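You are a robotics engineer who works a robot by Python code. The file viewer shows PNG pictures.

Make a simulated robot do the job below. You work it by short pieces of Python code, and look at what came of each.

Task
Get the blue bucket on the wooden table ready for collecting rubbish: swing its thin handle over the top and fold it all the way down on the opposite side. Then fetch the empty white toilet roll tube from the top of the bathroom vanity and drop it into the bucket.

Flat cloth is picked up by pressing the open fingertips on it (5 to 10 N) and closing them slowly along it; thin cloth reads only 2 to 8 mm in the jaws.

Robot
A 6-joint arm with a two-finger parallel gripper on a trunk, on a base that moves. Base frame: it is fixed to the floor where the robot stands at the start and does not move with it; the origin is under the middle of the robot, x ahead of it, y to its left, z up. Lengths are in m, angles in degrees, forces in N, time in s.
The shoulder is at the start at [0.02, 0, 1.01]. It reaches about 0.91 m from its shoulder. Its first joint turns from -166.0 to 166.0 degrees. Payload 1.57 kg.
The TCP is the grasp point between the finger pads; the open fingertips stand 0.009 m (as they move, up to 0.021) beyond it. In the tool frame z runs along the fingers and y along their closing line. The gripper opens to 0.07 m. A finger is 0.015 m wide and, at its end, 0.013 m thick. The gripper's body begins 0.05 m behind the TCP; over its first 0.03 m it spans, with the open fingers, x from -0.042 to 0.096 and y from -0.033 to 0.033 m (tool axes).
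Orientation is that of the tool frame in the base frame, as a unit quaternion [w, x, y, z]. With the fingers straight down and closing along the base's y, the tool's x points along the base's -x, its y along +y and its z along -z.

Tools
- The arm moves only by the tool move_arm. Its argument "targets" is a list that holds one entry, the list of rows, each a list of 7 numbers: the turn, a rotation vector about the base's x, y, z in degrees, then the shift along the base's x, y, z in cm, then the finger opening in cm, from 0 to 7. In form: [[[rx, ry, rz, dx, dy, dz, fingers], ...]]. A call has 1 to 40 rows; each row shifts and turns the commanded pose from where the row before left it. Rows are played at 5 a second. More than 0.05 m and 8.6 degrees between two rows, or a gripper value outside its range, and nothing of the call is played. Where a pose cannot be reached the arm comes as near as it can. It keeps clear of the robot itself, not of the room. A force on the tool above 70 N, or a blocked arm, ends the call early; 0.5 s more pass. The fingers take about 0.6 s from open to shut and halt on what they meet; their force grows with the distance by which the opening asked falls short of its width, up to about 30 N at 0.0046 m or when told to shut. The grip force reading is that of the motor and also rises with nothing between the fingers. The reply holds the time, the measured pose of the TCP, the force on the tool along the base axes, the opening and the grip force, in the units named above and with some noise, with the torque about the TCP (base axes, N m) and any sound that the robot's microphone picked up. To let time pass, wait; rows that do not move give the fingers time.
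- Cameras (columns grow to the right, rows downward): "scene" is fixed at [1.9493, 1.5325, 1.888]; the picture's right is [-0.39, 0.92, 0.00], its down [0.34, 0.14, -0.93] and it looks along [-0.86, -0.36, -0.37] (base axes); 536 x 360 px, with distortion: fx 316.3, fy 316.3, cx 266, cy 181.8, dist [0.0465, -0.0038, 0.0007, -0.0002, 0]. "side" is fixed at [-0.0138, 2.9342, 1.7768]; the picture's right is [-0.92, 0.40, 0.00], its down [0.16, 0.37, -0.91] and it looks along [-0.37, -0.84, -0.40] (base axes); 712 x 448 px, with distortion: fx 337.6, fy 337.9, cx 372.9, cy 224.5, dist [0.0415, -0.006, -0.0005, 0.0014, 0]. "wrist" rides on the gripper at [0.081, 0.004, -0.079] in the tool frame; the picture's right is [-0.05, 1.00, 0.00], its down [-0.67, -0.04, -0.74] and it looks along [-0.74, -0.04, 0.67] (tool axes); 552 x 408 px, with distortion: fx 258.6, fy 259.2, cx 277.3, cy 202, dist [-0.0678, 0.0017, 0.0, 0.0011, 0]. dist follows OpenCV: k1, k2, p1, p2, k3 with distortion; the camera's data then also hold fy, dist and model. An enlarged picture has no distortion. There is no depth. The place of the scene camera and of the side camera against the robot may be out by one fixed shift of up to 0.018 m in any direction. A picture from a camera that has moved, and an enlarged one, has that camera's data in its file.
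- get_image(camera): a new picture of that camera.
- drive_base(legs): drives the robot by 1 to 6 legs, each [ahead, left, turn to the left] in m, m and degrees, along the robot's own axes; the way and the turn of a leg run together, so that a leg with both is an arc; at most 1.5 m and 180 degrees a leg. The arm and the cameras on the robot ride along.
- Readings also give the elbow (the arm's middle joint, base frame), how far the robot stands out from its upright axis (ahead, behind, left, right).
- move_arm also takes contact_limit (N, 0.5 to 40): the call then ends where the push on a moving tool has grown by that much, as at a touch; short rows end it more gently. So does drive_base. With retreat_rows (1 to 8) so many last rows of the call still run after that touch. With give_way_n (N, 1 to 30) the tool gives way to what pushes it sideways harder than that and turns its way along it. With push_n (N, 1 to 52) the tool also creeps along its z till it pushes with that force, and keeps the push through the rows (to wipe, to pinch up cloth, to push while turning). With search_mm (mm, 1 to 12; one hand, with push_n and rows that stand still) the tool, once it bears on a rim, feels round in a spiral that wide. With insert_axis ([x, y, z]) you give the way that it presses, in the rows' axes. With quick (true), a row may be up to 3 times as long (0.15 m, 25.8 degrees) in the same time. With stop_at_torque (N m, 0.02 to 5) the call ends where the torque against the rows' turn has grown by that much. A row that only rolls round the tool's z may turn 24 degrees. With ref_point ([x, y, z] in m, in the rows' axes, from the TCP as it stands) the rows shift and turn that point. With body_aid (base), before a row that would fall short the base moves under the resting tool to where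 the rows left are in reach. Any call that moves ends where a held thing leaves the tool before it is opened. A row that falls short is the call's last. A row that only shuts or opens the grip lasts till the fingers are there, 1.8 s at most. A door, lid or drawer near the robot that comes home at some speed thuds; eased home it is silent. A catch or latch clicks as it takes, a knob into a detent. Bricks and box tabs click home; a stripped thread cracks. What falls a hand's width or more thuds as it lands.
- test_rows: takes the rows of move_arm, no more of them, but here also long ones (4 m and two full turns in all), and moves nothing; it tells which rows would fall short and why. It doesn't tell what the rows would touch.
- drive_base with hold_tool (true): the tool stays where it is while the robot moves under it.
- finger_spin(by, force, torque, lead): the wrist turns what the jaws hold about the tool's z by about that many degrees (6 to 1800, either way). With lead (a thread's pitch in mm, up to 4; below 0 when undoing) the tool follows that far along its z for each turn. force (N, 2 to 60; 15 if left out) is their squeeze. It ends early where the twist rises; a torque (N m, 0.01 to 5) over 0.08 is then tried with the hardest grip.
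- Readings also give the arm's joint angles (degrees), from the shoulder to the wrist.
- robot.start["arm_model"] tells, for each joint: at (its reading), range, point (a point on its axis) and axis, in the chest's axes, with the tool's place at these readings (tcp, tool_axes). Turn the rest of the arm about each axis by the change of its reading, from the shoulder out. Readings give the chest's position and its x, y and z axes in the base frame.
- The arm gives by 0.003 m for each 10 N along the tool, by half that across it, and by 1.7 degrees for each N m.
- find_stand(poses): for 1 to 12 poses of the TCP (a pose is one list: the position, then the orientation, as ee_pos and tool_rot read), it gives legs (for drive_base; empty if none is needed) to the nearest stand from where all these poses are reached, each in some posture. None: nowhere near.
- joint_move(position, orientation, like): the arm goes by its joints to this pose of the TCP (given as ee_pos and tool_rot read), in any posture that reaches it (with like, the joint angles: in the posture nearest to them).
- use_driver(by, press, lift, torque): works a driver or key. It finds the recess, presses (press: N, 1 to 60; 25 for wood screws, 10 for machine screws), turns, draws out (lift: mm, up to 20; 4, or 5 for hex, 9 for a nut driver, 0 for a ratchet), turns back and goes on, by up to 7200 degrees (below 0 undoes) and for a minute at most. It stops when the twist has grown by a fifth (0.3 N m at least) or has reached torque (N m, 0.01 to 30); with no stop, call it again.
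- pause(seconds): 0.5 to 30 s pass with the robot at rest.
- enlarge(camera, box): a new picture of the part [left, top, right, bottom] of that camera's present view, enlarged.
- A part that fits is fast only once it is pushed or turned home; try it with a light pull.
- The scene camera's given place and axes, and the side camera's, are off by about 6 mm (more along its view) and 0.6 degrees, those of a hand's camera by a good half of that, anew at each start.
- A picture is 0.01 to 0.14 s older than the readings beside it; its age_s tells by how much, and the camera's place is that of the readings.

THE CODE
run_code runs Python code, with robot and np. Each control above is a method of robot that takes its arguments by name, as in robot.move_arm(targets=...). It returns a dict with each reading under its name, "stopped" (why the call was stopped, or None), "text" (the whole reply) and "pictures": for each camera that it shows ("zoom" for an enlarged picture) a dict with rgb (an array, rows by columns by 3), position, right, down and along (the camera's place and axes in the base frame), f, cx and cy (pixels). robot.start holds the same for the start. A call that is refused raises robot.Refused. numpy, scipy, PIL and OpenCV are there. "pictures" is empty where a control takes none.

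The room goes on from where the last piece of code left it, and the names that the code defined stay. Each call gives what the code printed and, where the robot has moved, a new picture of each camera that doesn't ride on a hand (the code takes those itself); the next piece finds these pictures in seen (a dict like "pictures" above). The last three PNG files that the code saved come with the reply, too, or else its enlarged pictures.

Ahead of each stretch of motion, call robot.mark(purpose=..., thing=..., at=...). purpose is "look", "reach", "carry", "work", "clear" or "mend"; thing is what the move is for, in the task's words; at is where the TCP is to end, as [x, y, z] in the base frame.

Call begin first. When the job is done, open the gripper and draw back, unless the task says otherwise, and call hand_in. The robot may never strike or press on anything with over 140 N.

Request:
begin()

```text
The code runs in /workdir/runs/start0.
clock: 0.0
ee_pos: [0.2052, -0.2353, 1.3144]
tool_rot: [0.002, 0.0, 1.0, -0.001]
contact_force: [1.2, 0.0, -0.1]
ft_torque: [-0.01, 0.0, 0.02]
gripper_width: 0.0695
grasp_force: 0.0
joint angles: [49.8, -10.4, 0.0, 85.5, -0.4, 105.2, -50.0]
elbow: [0.001, 0.0219, 1.3719]
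robot x, y, heading: [-0.0019, 0.0002, 0.0]
stands out: [0.355, 0.37, 0.335, 0.335]
chest position: [-0.0086, 0.0013, 1.0116]
chest axes: [[1.0, 0.0, 0.0095], [0.0, 1.0, -0.0002], [-0.0095, 0.0002, 1.0]]
at 0 s; pictures: scene, side
```

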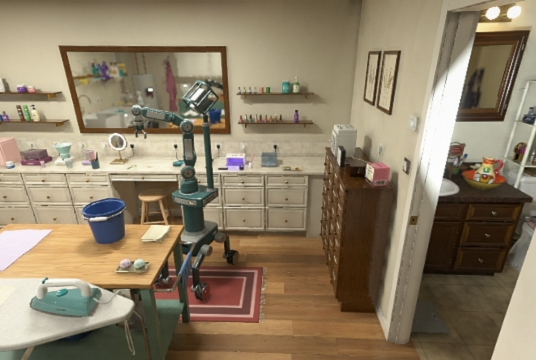

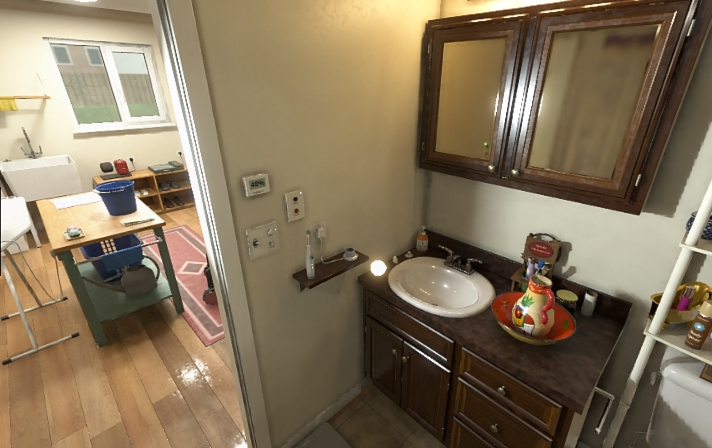

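```python
from PIL import Image
import cv2, json
print(robot.start.keys())
print(robot.start['arm_model'])
print(robot.start['text'])
for k,v in robot.start['pictures'].items(): print(k,{a:b for a,b in v.items() if a!='rgb'})
def sv(p,name): Image.fromarray(p['rgb'].astype('uint8')).save(name)
z1=robot.enlarge(camera='scene',box=[60,180,160,260])['pictures']['zoom']; sv(z1,'z1.png')
z2=robot.enlarge(camera='side',box=[75,165,165,235])['pictures']['zoom']; sv(z2,'z2.png')
z3=robot.enlarge(camera='side',box=[480,230,660,370])['pictures']['zoom']; sv(z3,'z3.png')
print({a:b for a,b in z1.items() if a!='rgb'}, z1['rgb'].shape)
```

```text
dict_keys(['stopped', 'text', 'clock', 'ee_pos', 'tool_rot', 'contact_force', 'ft_torque', 'gripper_width', 'grasp_force', 'joint angles', 'elbow', 'robot x, y, heading', 'stands out', 'chest position', 'chest axes', 'pictures', 'arm_model'])
{'at': [49.84, -10.37, 0.0, 85.47, -0.42, 105.18, -50.0], 'range': [[-164.0, 164.0], [-84.0, 118.0], [0.0, 0.0], [2.0, 147.0], [-164.0, 164.0], [-115.0, 115.0], [-172.0, 172.0]], 'point': [[0.0279, -0.0001, -0.1691], [0.0295, -0.0002, -0.0016], [0.0179, 0.0148, 0.1054], [0.015, 0.021, 0.3616], [0.0807, -0.0561, 0.4272], [0.233, -0.2358, 0.4883], [0.2317, -0.2358, 0.4183]], 'axis': [[-0.0095, 0.0002, -1.0], [0.7642, 0.645, -0.0071], [0.0, 0.0, 0.0], [0.7642, 0.645, -0.0071], [0.6257, -0.7385, 0.2512], [0.7653, 0.6435, -0.0142], [-0.018, -0.0007, -0.9998]], 'slides': [False, False, False, False, False, False, False], 'tcp': [0.2295, -0.2359, 0.2973], 'tool_axes': [[-0.9998, -0.0009, 0.018], [-0.0009, 1.0, -0.0007], [-0.018, -0.0007, -0.9998]]}
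clock: 0.0
ee_pos: [0.2052, -0.2353, 1.3144]
tool_rot: [0.002, 0.0, 1.0, -0.001]
contact_force: [1.2, 0.0, -0.1]
ft_torque: [-0.01, 0.0, 0.02]
gripper_width: 0.0695
grasp_force: 0.0
joint angles: [49.8, -10.4, 0.0, 85.5, -0.4, 105.2, -50.0]
elbow: [0.001, 0.0219, 1.3719]
robot x, y, heading: [-0.0019, 0.0002, 0.0]
stands out: [0.355, 0.37, 0.335, 0.335]
chest position: [-0.0086, 0.0013, 1.0116]
chest axes: [[1.0, 0.0, 0.0095], [0.0, 1.0, -0.0002], [-0.0095, 0.0002, 1.0]]
scene {'position': array([1.9493, 1.5325, 1.888 ]), 'right': array([-0.3891,  0.9212,  0.    ]), 'down': array([ 0.3417,  0.1443, -0.9287]), 'along': array([-0.8555, -0.3613, -0.3709]), 'f': 316.3, 'cx': 266.0, 'cy': 181.8, 'fy': 316.3, 'dist': array([ 0.0465, -0.0038,  0.0007, -0.0002,  0.    ]), 'model': 'radial', 'age_s': 0.093}
wrist {'position': array([ 0.1231, -0.2303,  1.3936]), 'right': array([ 5.080e-02,  9.987e-01, -9.000e-04]), 'down': array([ 0.6665, -0.0332,  0.7449]), 'along': array([ 0.7438, -0.0385, -0.6672]), 'f': 258.6, 'cx': 277.3, 'cy': 202.0, 'fy': 259.2, 'dist': array([-0.0678,  0.0017,  0.    ,  0.0011,  0.    ]), 'model': 'radial', 'age_s': 0.079}
side {'position': array([-0.0138,  2.9342,  1.7768]), 'right': array([-0.916 ,  0.4012,  0.    ]), 'down': array([ 0.1621,  0.3701, -0.9148]), 'along': array([-0.367 , -0.8379, -0.404 ]), 'f': 337.6, 'cx': 372.9, 'cy': 224.5, 'fy': 337.9, 'dist': array([ 0.0415, -0.006 , -0.0005,  0.0014,  0.    ]), 'model': 'radial', 'age_s': 0.081}
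{'position': array([1.9493, 1.5325, 1.888 ]), 'right': array([-0.3891,  0.9212,  0.    ]), 'down': array([ 0.3417,  0.1443, -0.9287]), 'along': array([-0.8555, -0.3613, -0.3709]), 'f': 1423.5, 'cx': 959.5, 'cy': 8.3, 'age_s': 0.093} (357, 536, 3)
at 0 s; pictures: z1.png, z2.png, z3.png
```

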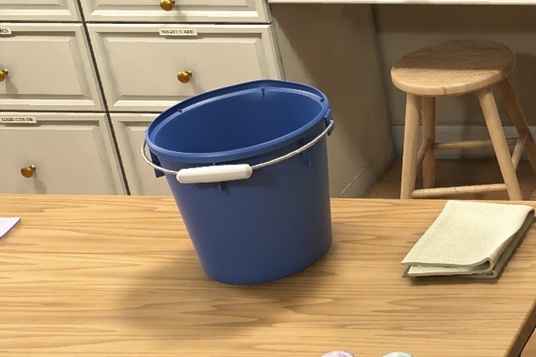

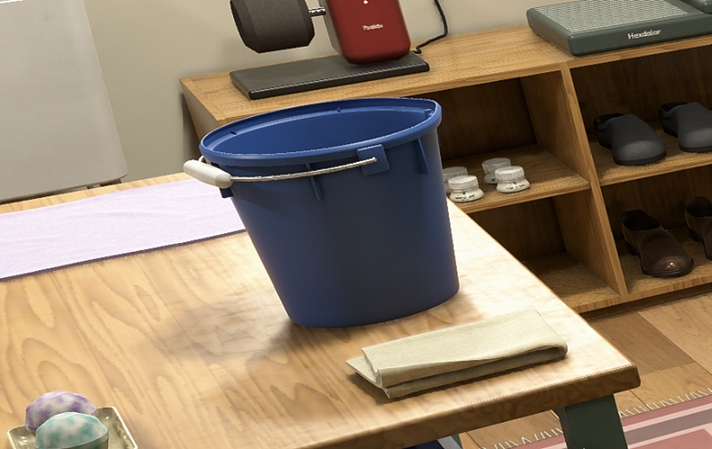

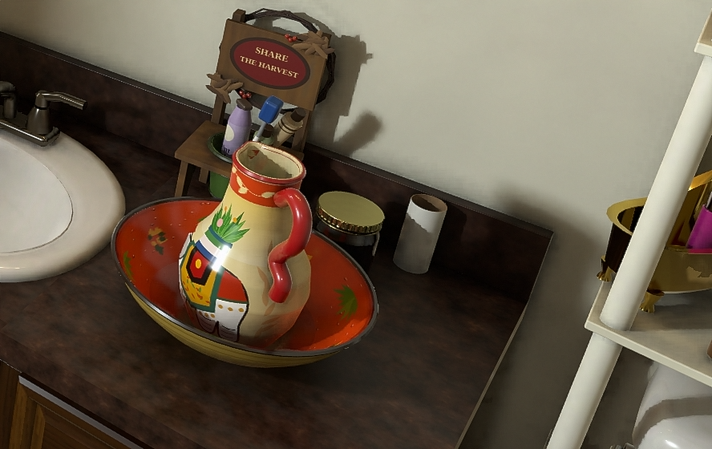

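```python
from scipy.spatial.transform import Rotation as Rot
from scipy.optimize import least_squares
def ray(p,u,v):
    fy=p.get('fy',p['f'])
    if 'dist' in p and p['dist'] is not None:
        K=np.array([[p['f'],0,p['cx']],[0,fy,p['cy']],[0,0,1.]])
        x,y=cv2.undistortPoints(np.array([[[u,v]]],float),K,np.array(p['dist'],float))[0,0]
    else:
        x=(u-p['cx'])/p['f']; y=(v-p['cy'])/fy
    d=np.array(p['right'])*x+np.array(p['down'])*y+np.array(p['along'])
    return np.array(p['position']),d/np.linalg.norm(d)
def proj(p,X):
    X=np.atleast_2d(np.array(X,float))-np.array(p['position'])
    x=X@p['right'];y=X@p['down'];z=X@p['along']
    x=x/z;y=y/z
    if 'dist' in p and p['dist'] is not None:
        k1,k2,p1,p2,k3=p['dist']; r2=x*x+y*y; k=1+k1*r2+k2*r2**2+k3*r2**3
        x,y=x*k+2*p1*x*y+p2*(r2+2*x*x), y*k+p1*(r2+2*y*y)+2*p2*x*y
    return np.c_[p['f']*x+p['cx'],p.get('fy',p['f'])*y+p['cy']]
def tri(*obs):
    A=np.zeros((3,3));b=np.zeros(3);rs=[ray(*o) for o in obs]
    for o,d in rs:
        M=np.eye(3)-np.outer(d,d);A+=M;b+=M@o
    X=np.linalg.solve(A,b)
    return X,[float(np.linalg.norm(np.cross(X-o,d))) for o,d in rs]
def onz(p,u,v,z):
    o,d=ray(p,u,v); return o+d*(z-o[2])/d[2]
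def zoom(cam,box,name=None,s=1):
    z=robot.enlarge(camera=cam,box=box)['pictures']['zoom']
    if name: sv(z,name,s)
    return z
def sv(p,name,s=1):
    im=Image.fromarray(np.asarray(p['rgb']).astype('uint8'))
    if s!=1: im=im.resize((int(im.width*s),int(im.height*s)),Image.LANCZOS)
    im.save(name)
np.set_printoptions(precision=4,suppress=True,linewidth=150)
P0=robot.start['pictures']
sv(P0['wrist'],'w.png',2)
za=zoom('scene',[70,190,140,250],'z1.png',2)
zb=zoom('side',[85,172,145,222],'z2.png',2)
print(za['rgb'].shape,zb['rgb'].shape,za['f'],zb['f'])
```

```text
(357, 536, 3) (449, 712, 3) 1898.0 3084.0
at 0 s; pictures: w.png, z1.png, z2.png
```

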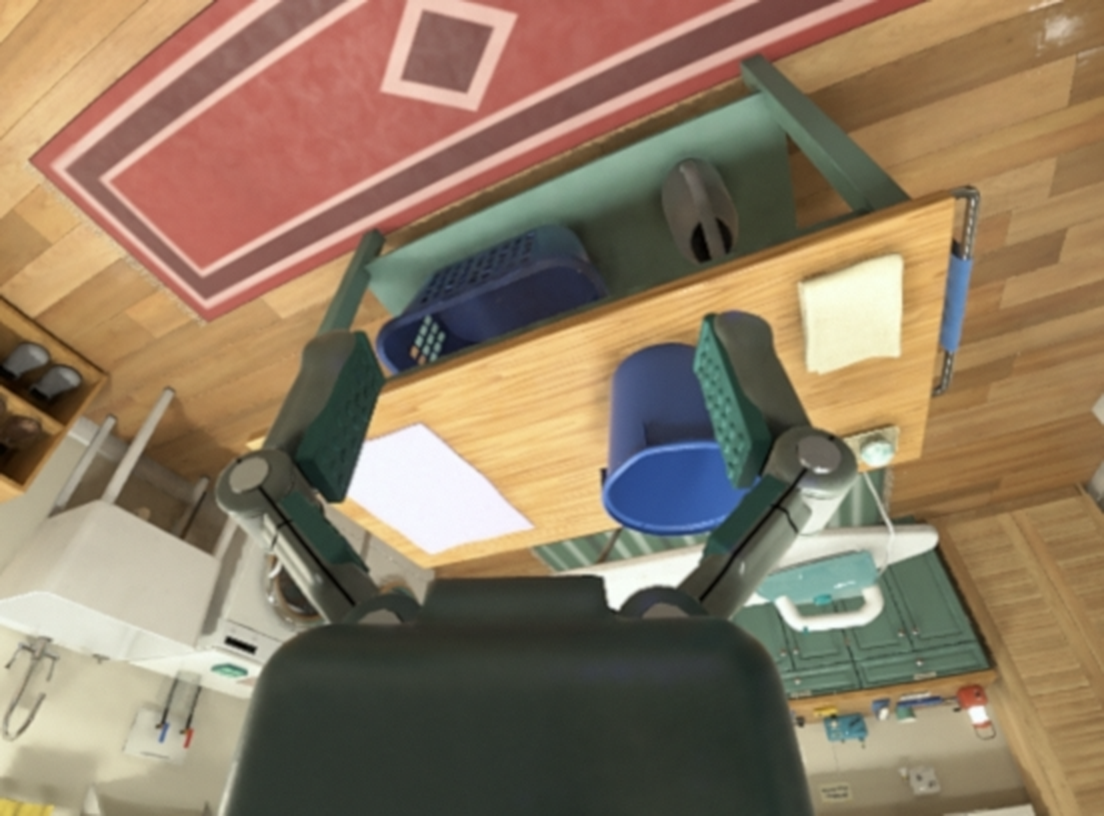

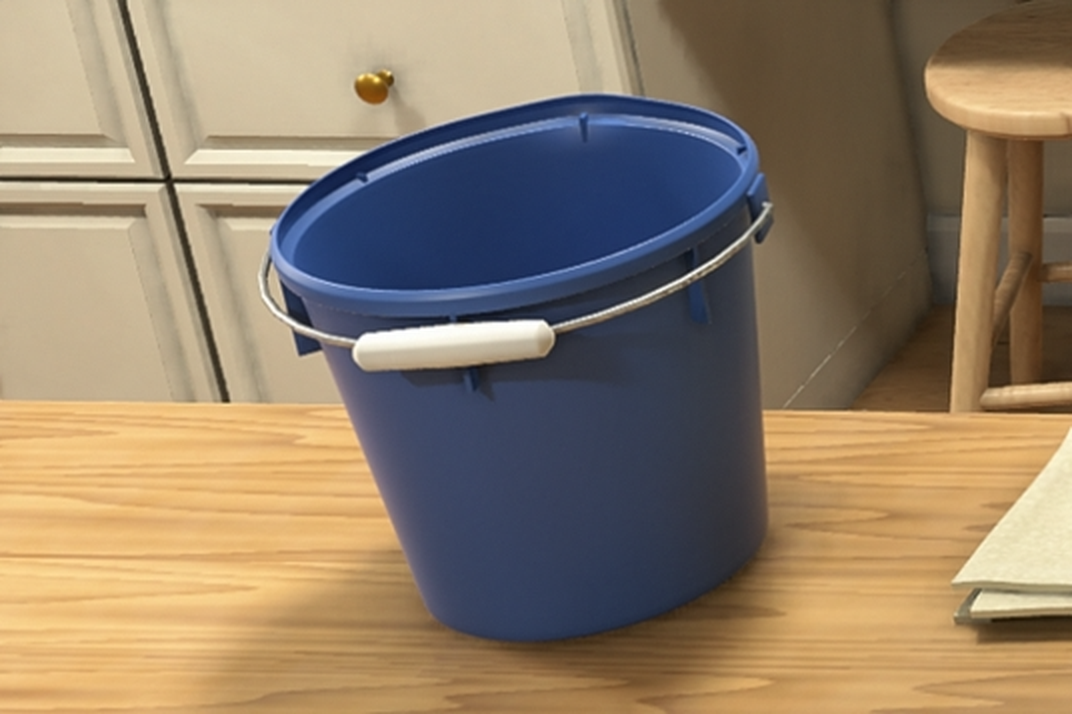

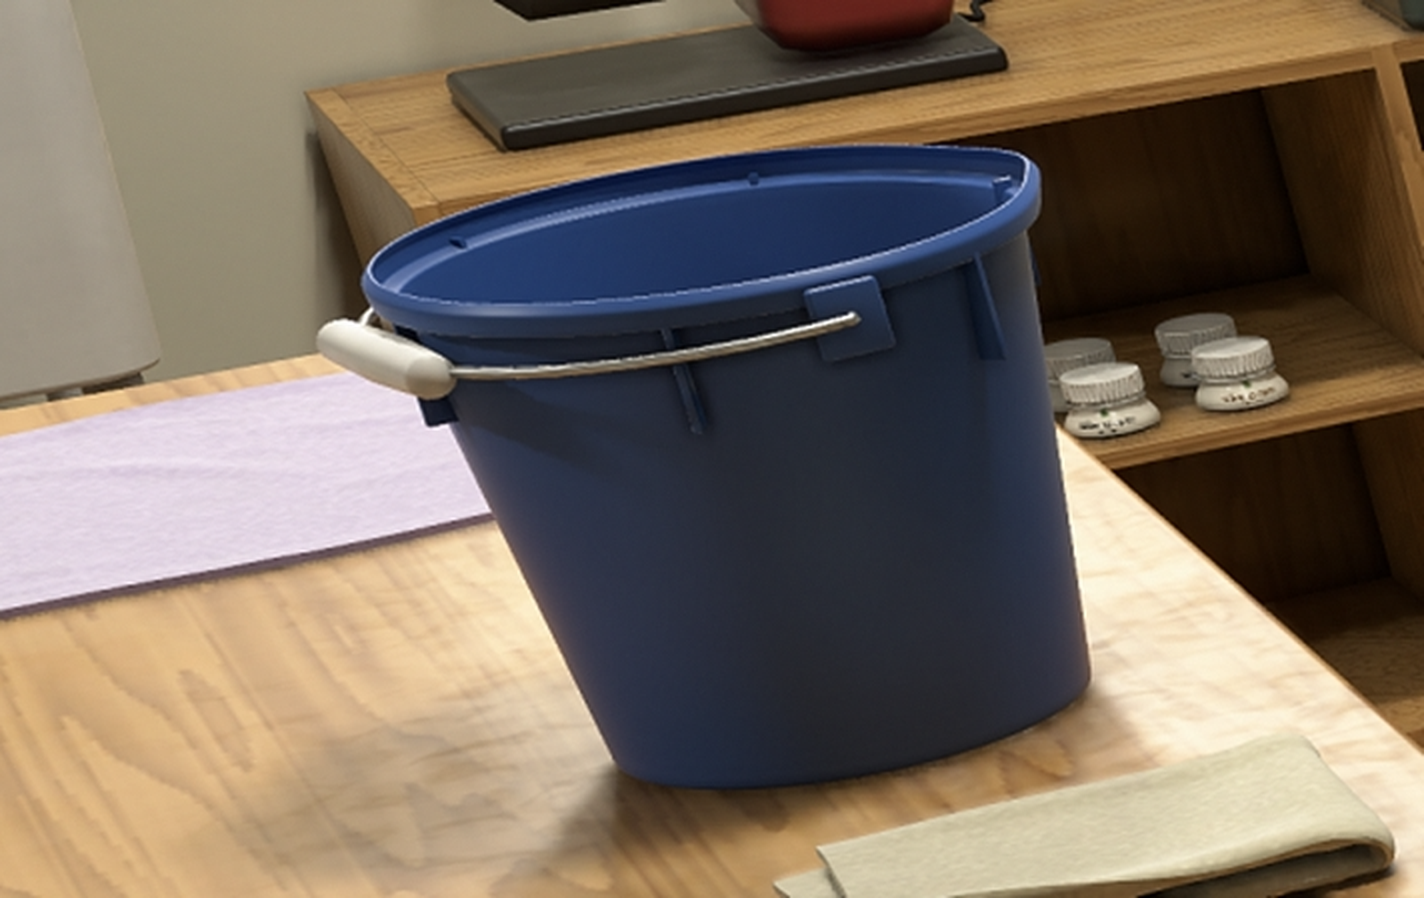

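```python
zw=zoom('wrist',[285,160,405,280],'w.png',2)
pts={'gripL':((354,353),(322,335)),'gripR':((553,337),(452,376)),'pivR':((768,206),(856,318)),'rib':((699,322),(697,432))}
for k,(a,b) in pts.items():
    print(k,tri((za,a[0]/2,a[1]/2),(zb,b[0]/2,b[1]/2)))
# table corner
print('corner',tri((P0['scene'],183,226),(P0['side'],165,222),(P0['wrist'],956/2,196/2)))
print('corner2',tri((P0['scene'],151,285),(P0['side'],52,251),(P0['wrist'],920/2,458/2)))
zc=zoom('scene',[110,60,290,310],'z1.png',2)
sv(P0['scene'],'z2.png',2.5)
```

```text
gripL (array([0.867 , 0.0008, 1.0154]), [0.0063968359017152155, 0.0063968359017152684])
gripR (array([0.8115, 0.066 , 1.0105]), [0.006011877351170582, 0.006011877351170915])
pivR (array([0.6759, 0.0675, 1.018 ]), [0.0070650621136537865, 0.007065062113653397])
rib (array([0.7365, 0.0755, 0.9818]), [0.007765727485346099, 0.007765727485345913])
corner (array([0.4353, 0.2675, 0.799 ]), [0.016671852125087188, 0.0160140346090523, 0.014338711320723348])
corner2 (array([0.9924, 0.4872, 0.7992]), [0.020862735889517394, 0.014417157785549818, 0.015034805316403756])
at 0 s; pictures: w.png, z1.png, z2.png
```

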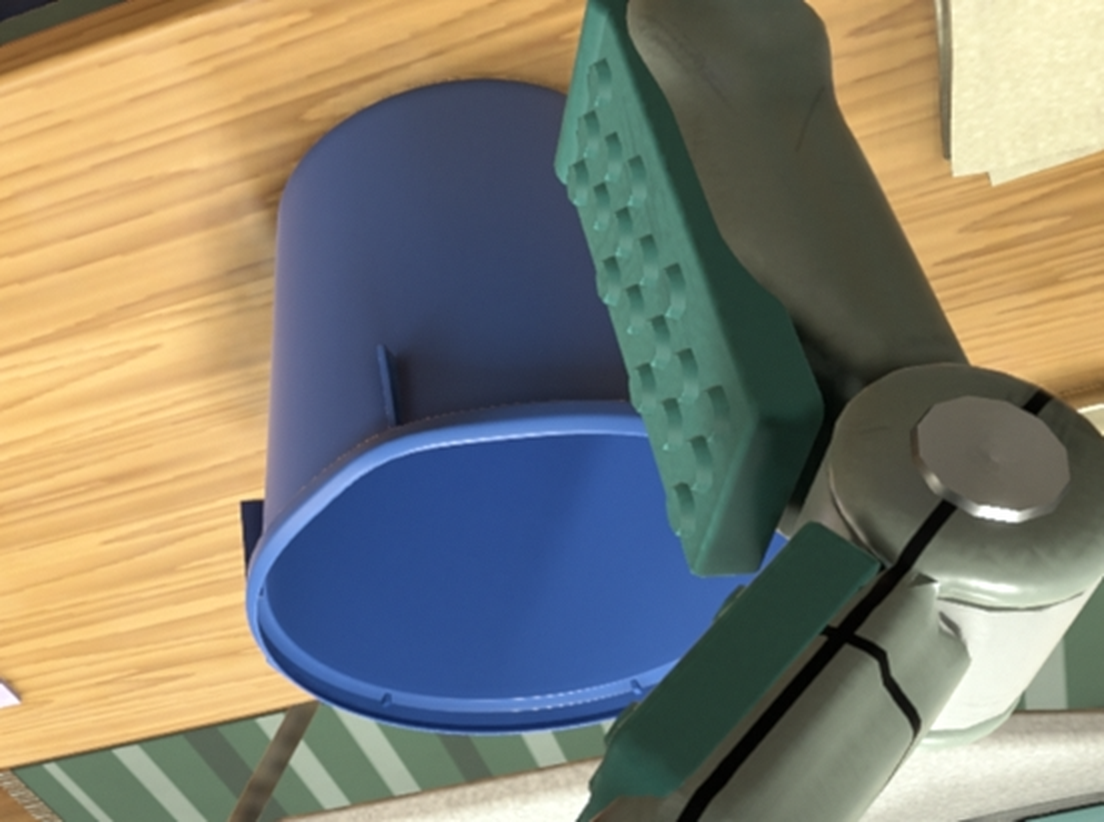

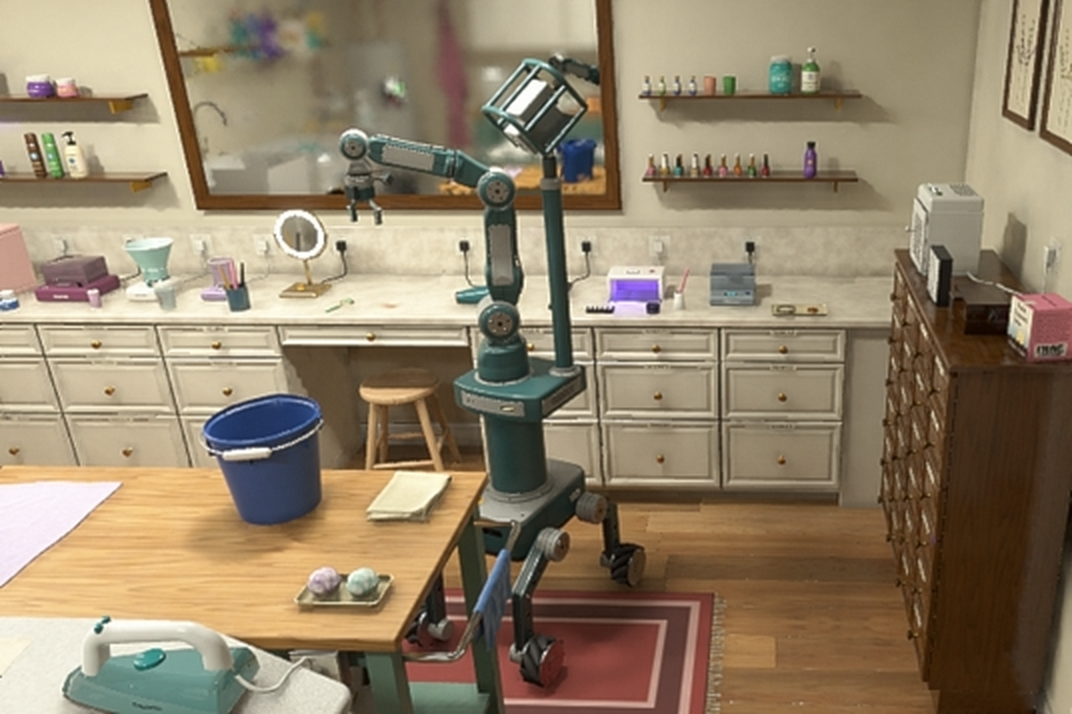

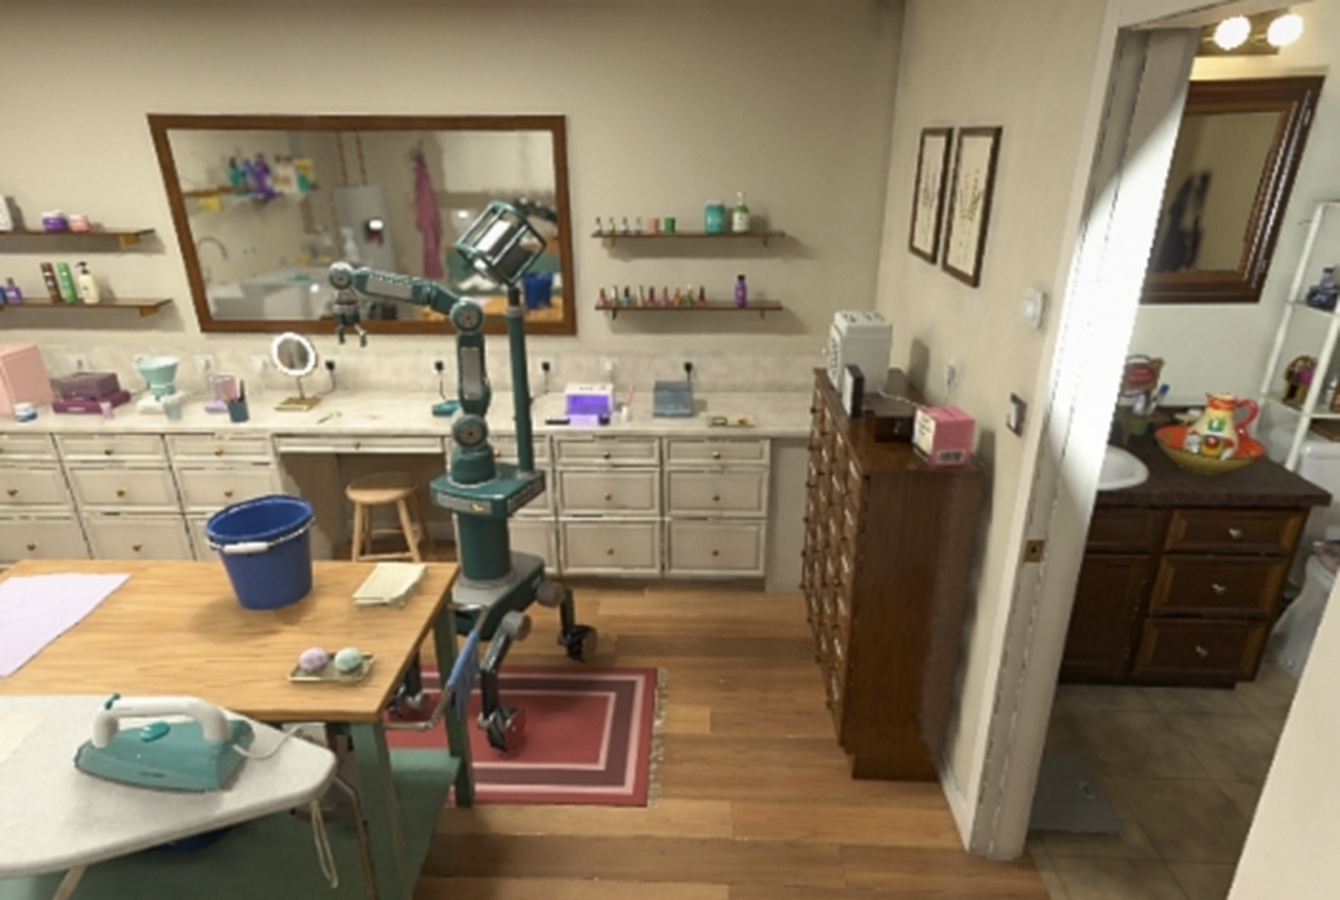

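```python
def zat(cam,X,half=20,pic=None):
    p=pic or P0[cam]
    u,v=proj(p,X)[0]
    H,W=p['rgb'].shape[:2]
    b=[max(0,u-half),max(0,v-half*0.66),min(W,u+half),min(H,v+half*0.66)]
    return zoom(cam,[int(round(x)) for x in b])
zg=zat('scene',[0.2052,-0.2353,1.38]); sv(zg,'z1.png',2)
print(proj(zg,[[0.2052,-0.2353-0.035,1.3144-0.009],[0.2052,-0.2353+0.035,1.3144-0.009]])*2)
zt1=zoom('scene',[110,215,200,295],'z2.png',2)
zt2=zoom('side',[45,195,175,265],'z3.png',2)
```

```text
[[485.1144 613.0614]
 [679.0035 637.2239]]
at 0 s; pictures: z1.png, z2.png, z3.png
```

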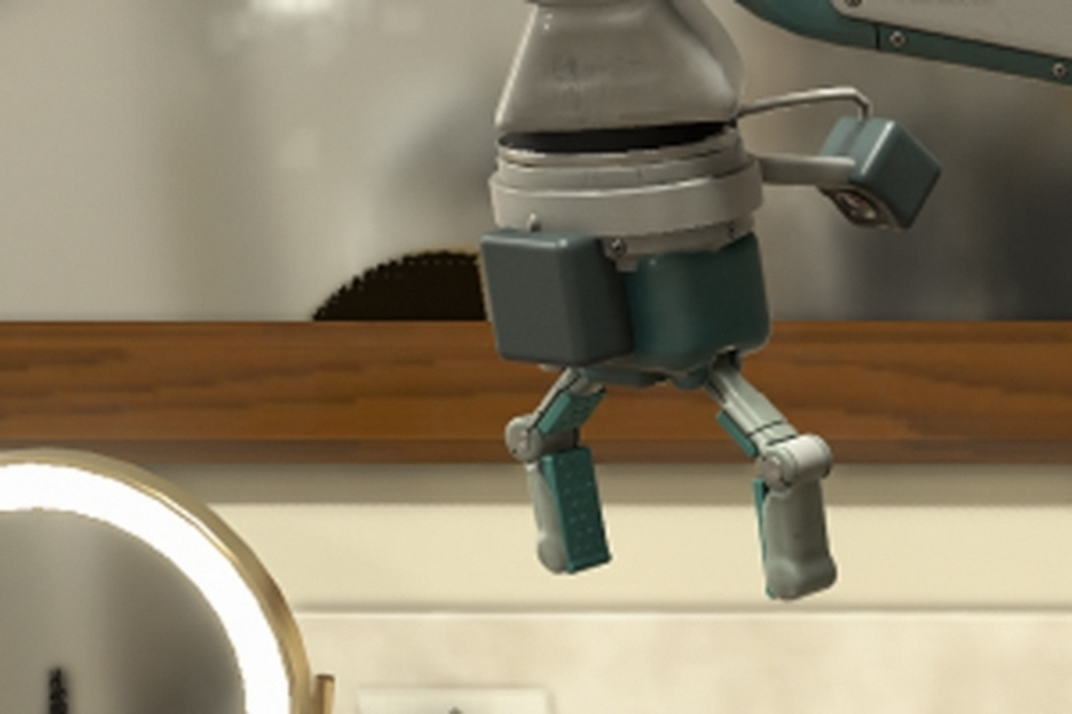

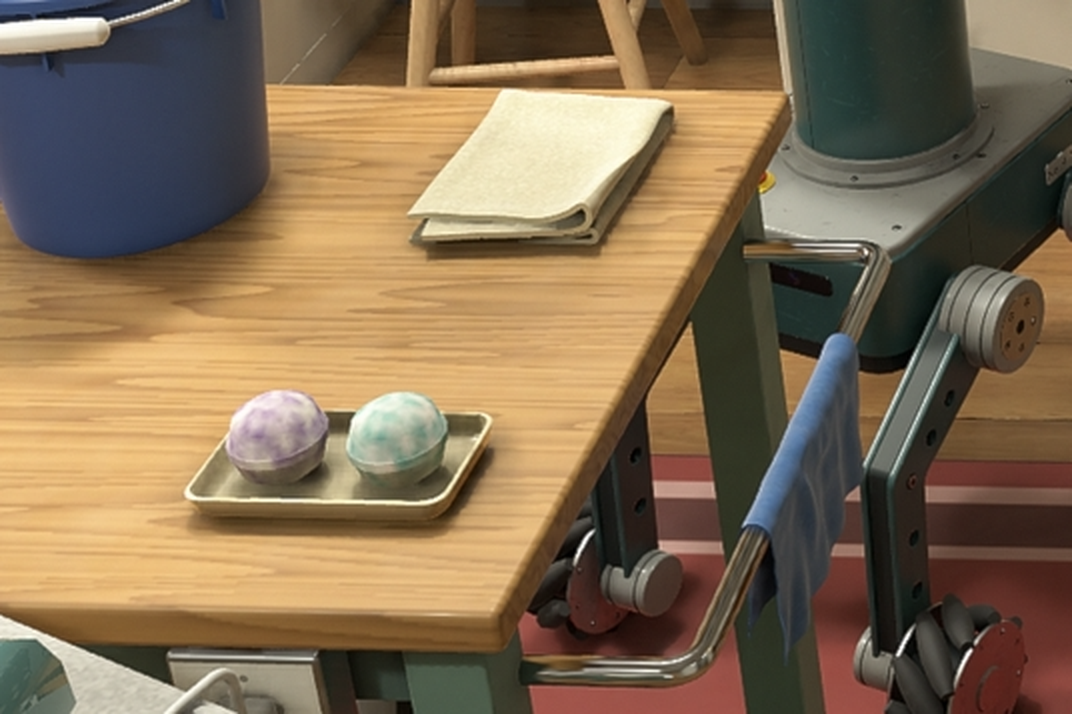

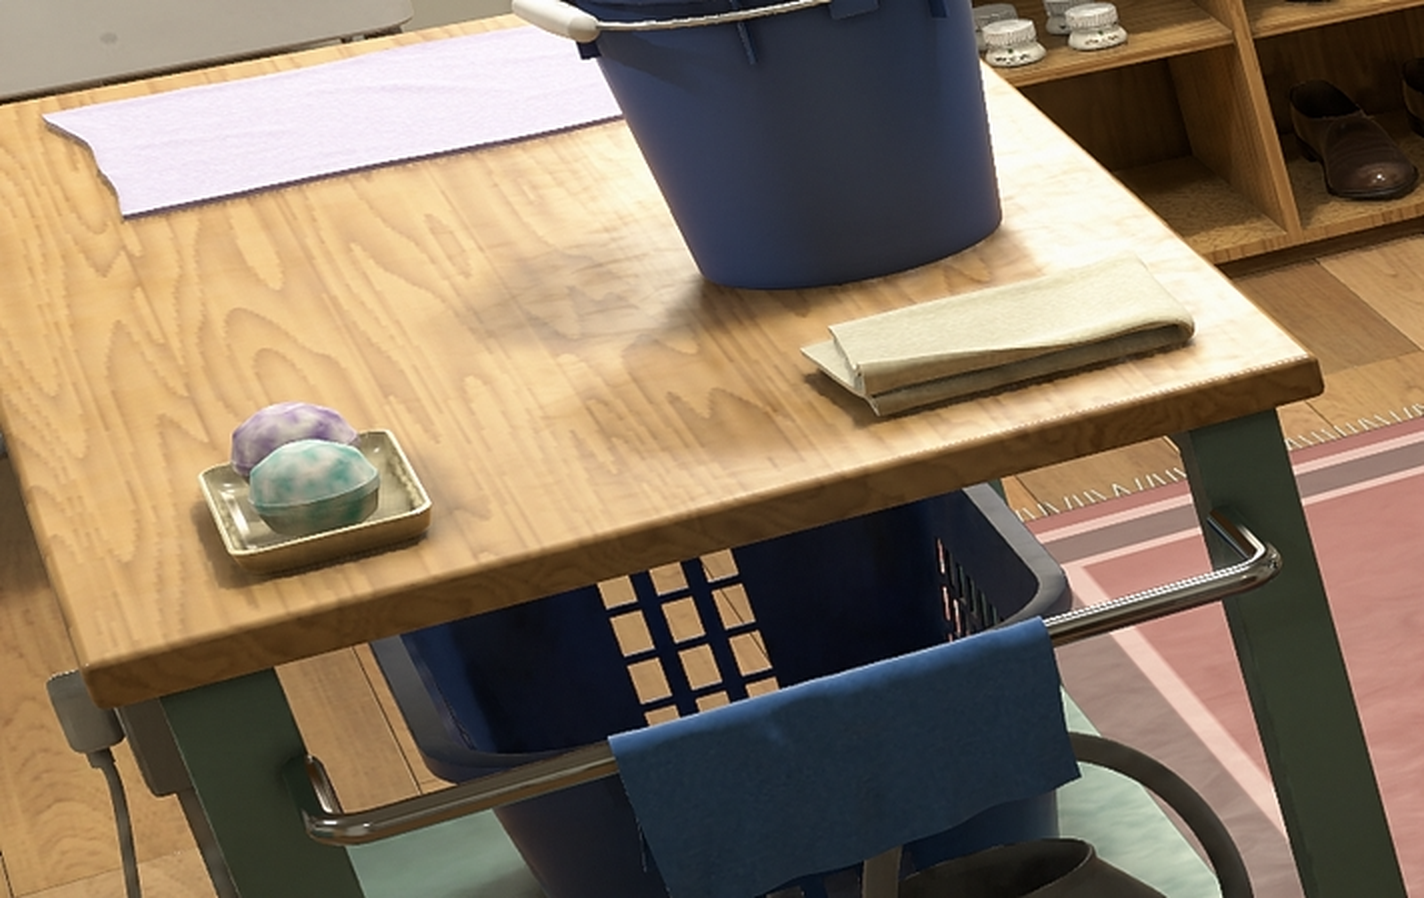

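```python
zt3=zoom('wrist',[380,85,520,245],'z1.png',2)
zf=zoom('wrist',[100,140,440,300],'z2.png',2)
zt4=zoom('side',[20,170,140,230],'z3.png',2)
```

```text
at 0 s; pictures: z1.png, z2.png, z3.png
```

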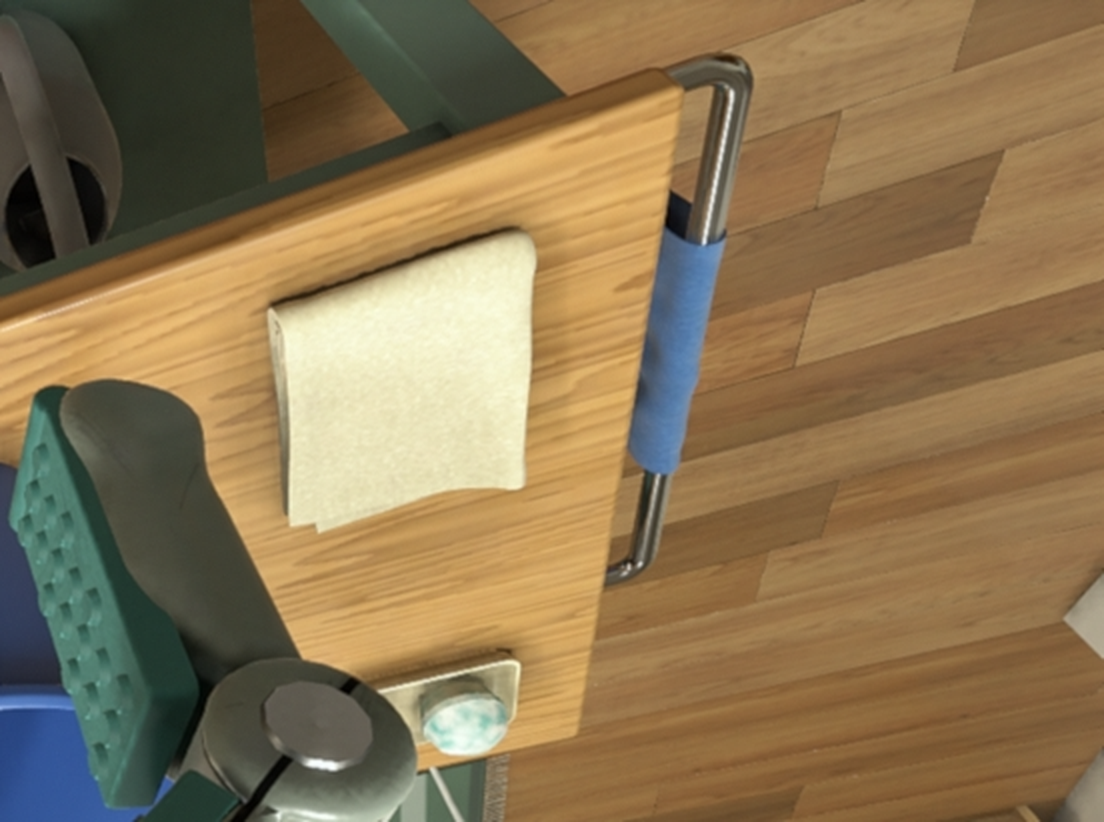

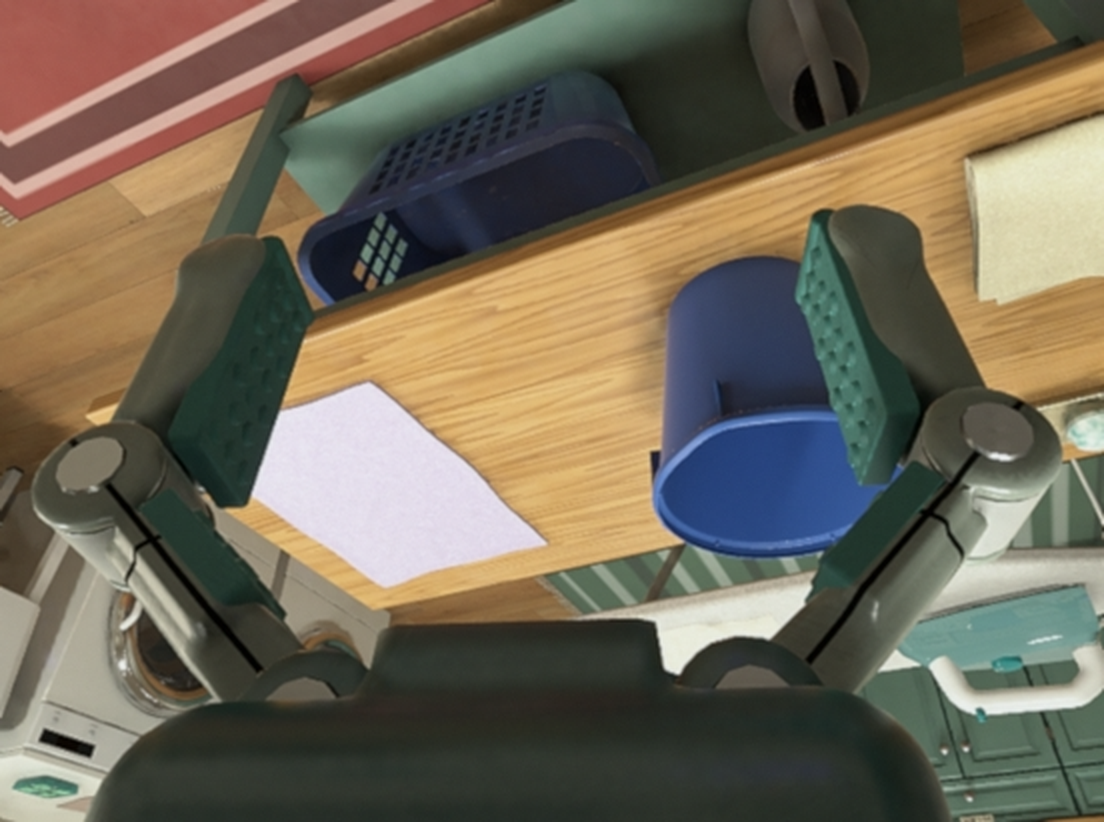

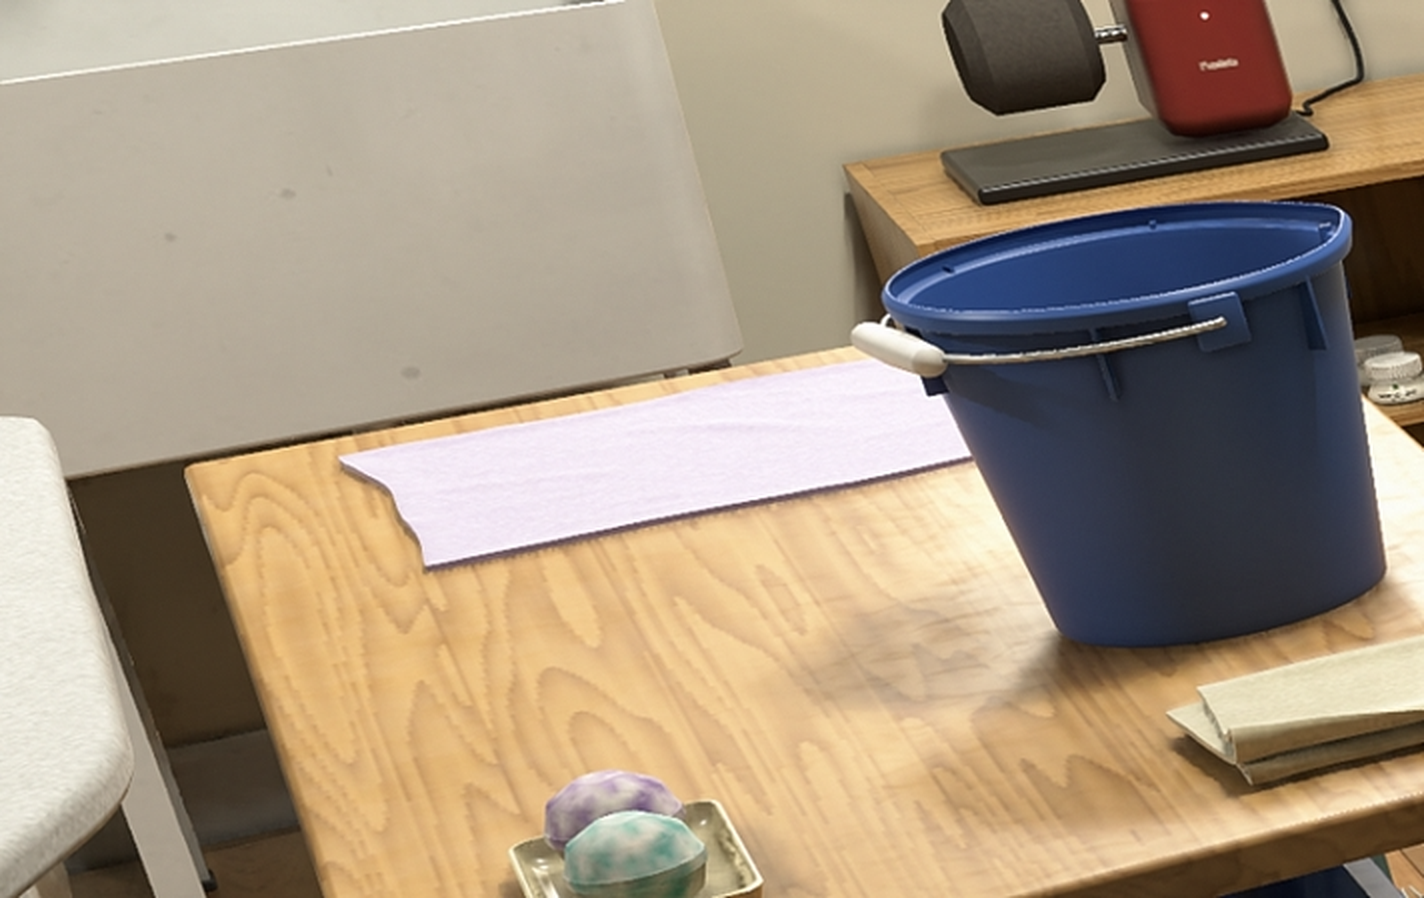

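```python
zv1=zoom('scene',[425,135,536,215],'z1.png',2)
zd1=zoom('scene',[330,220,536,360],'z2.png',2)
sv(P0['side'],'z3.png',2)
```

```text
at 0 s; pictures: z1.png, z2.png, z3.png
```

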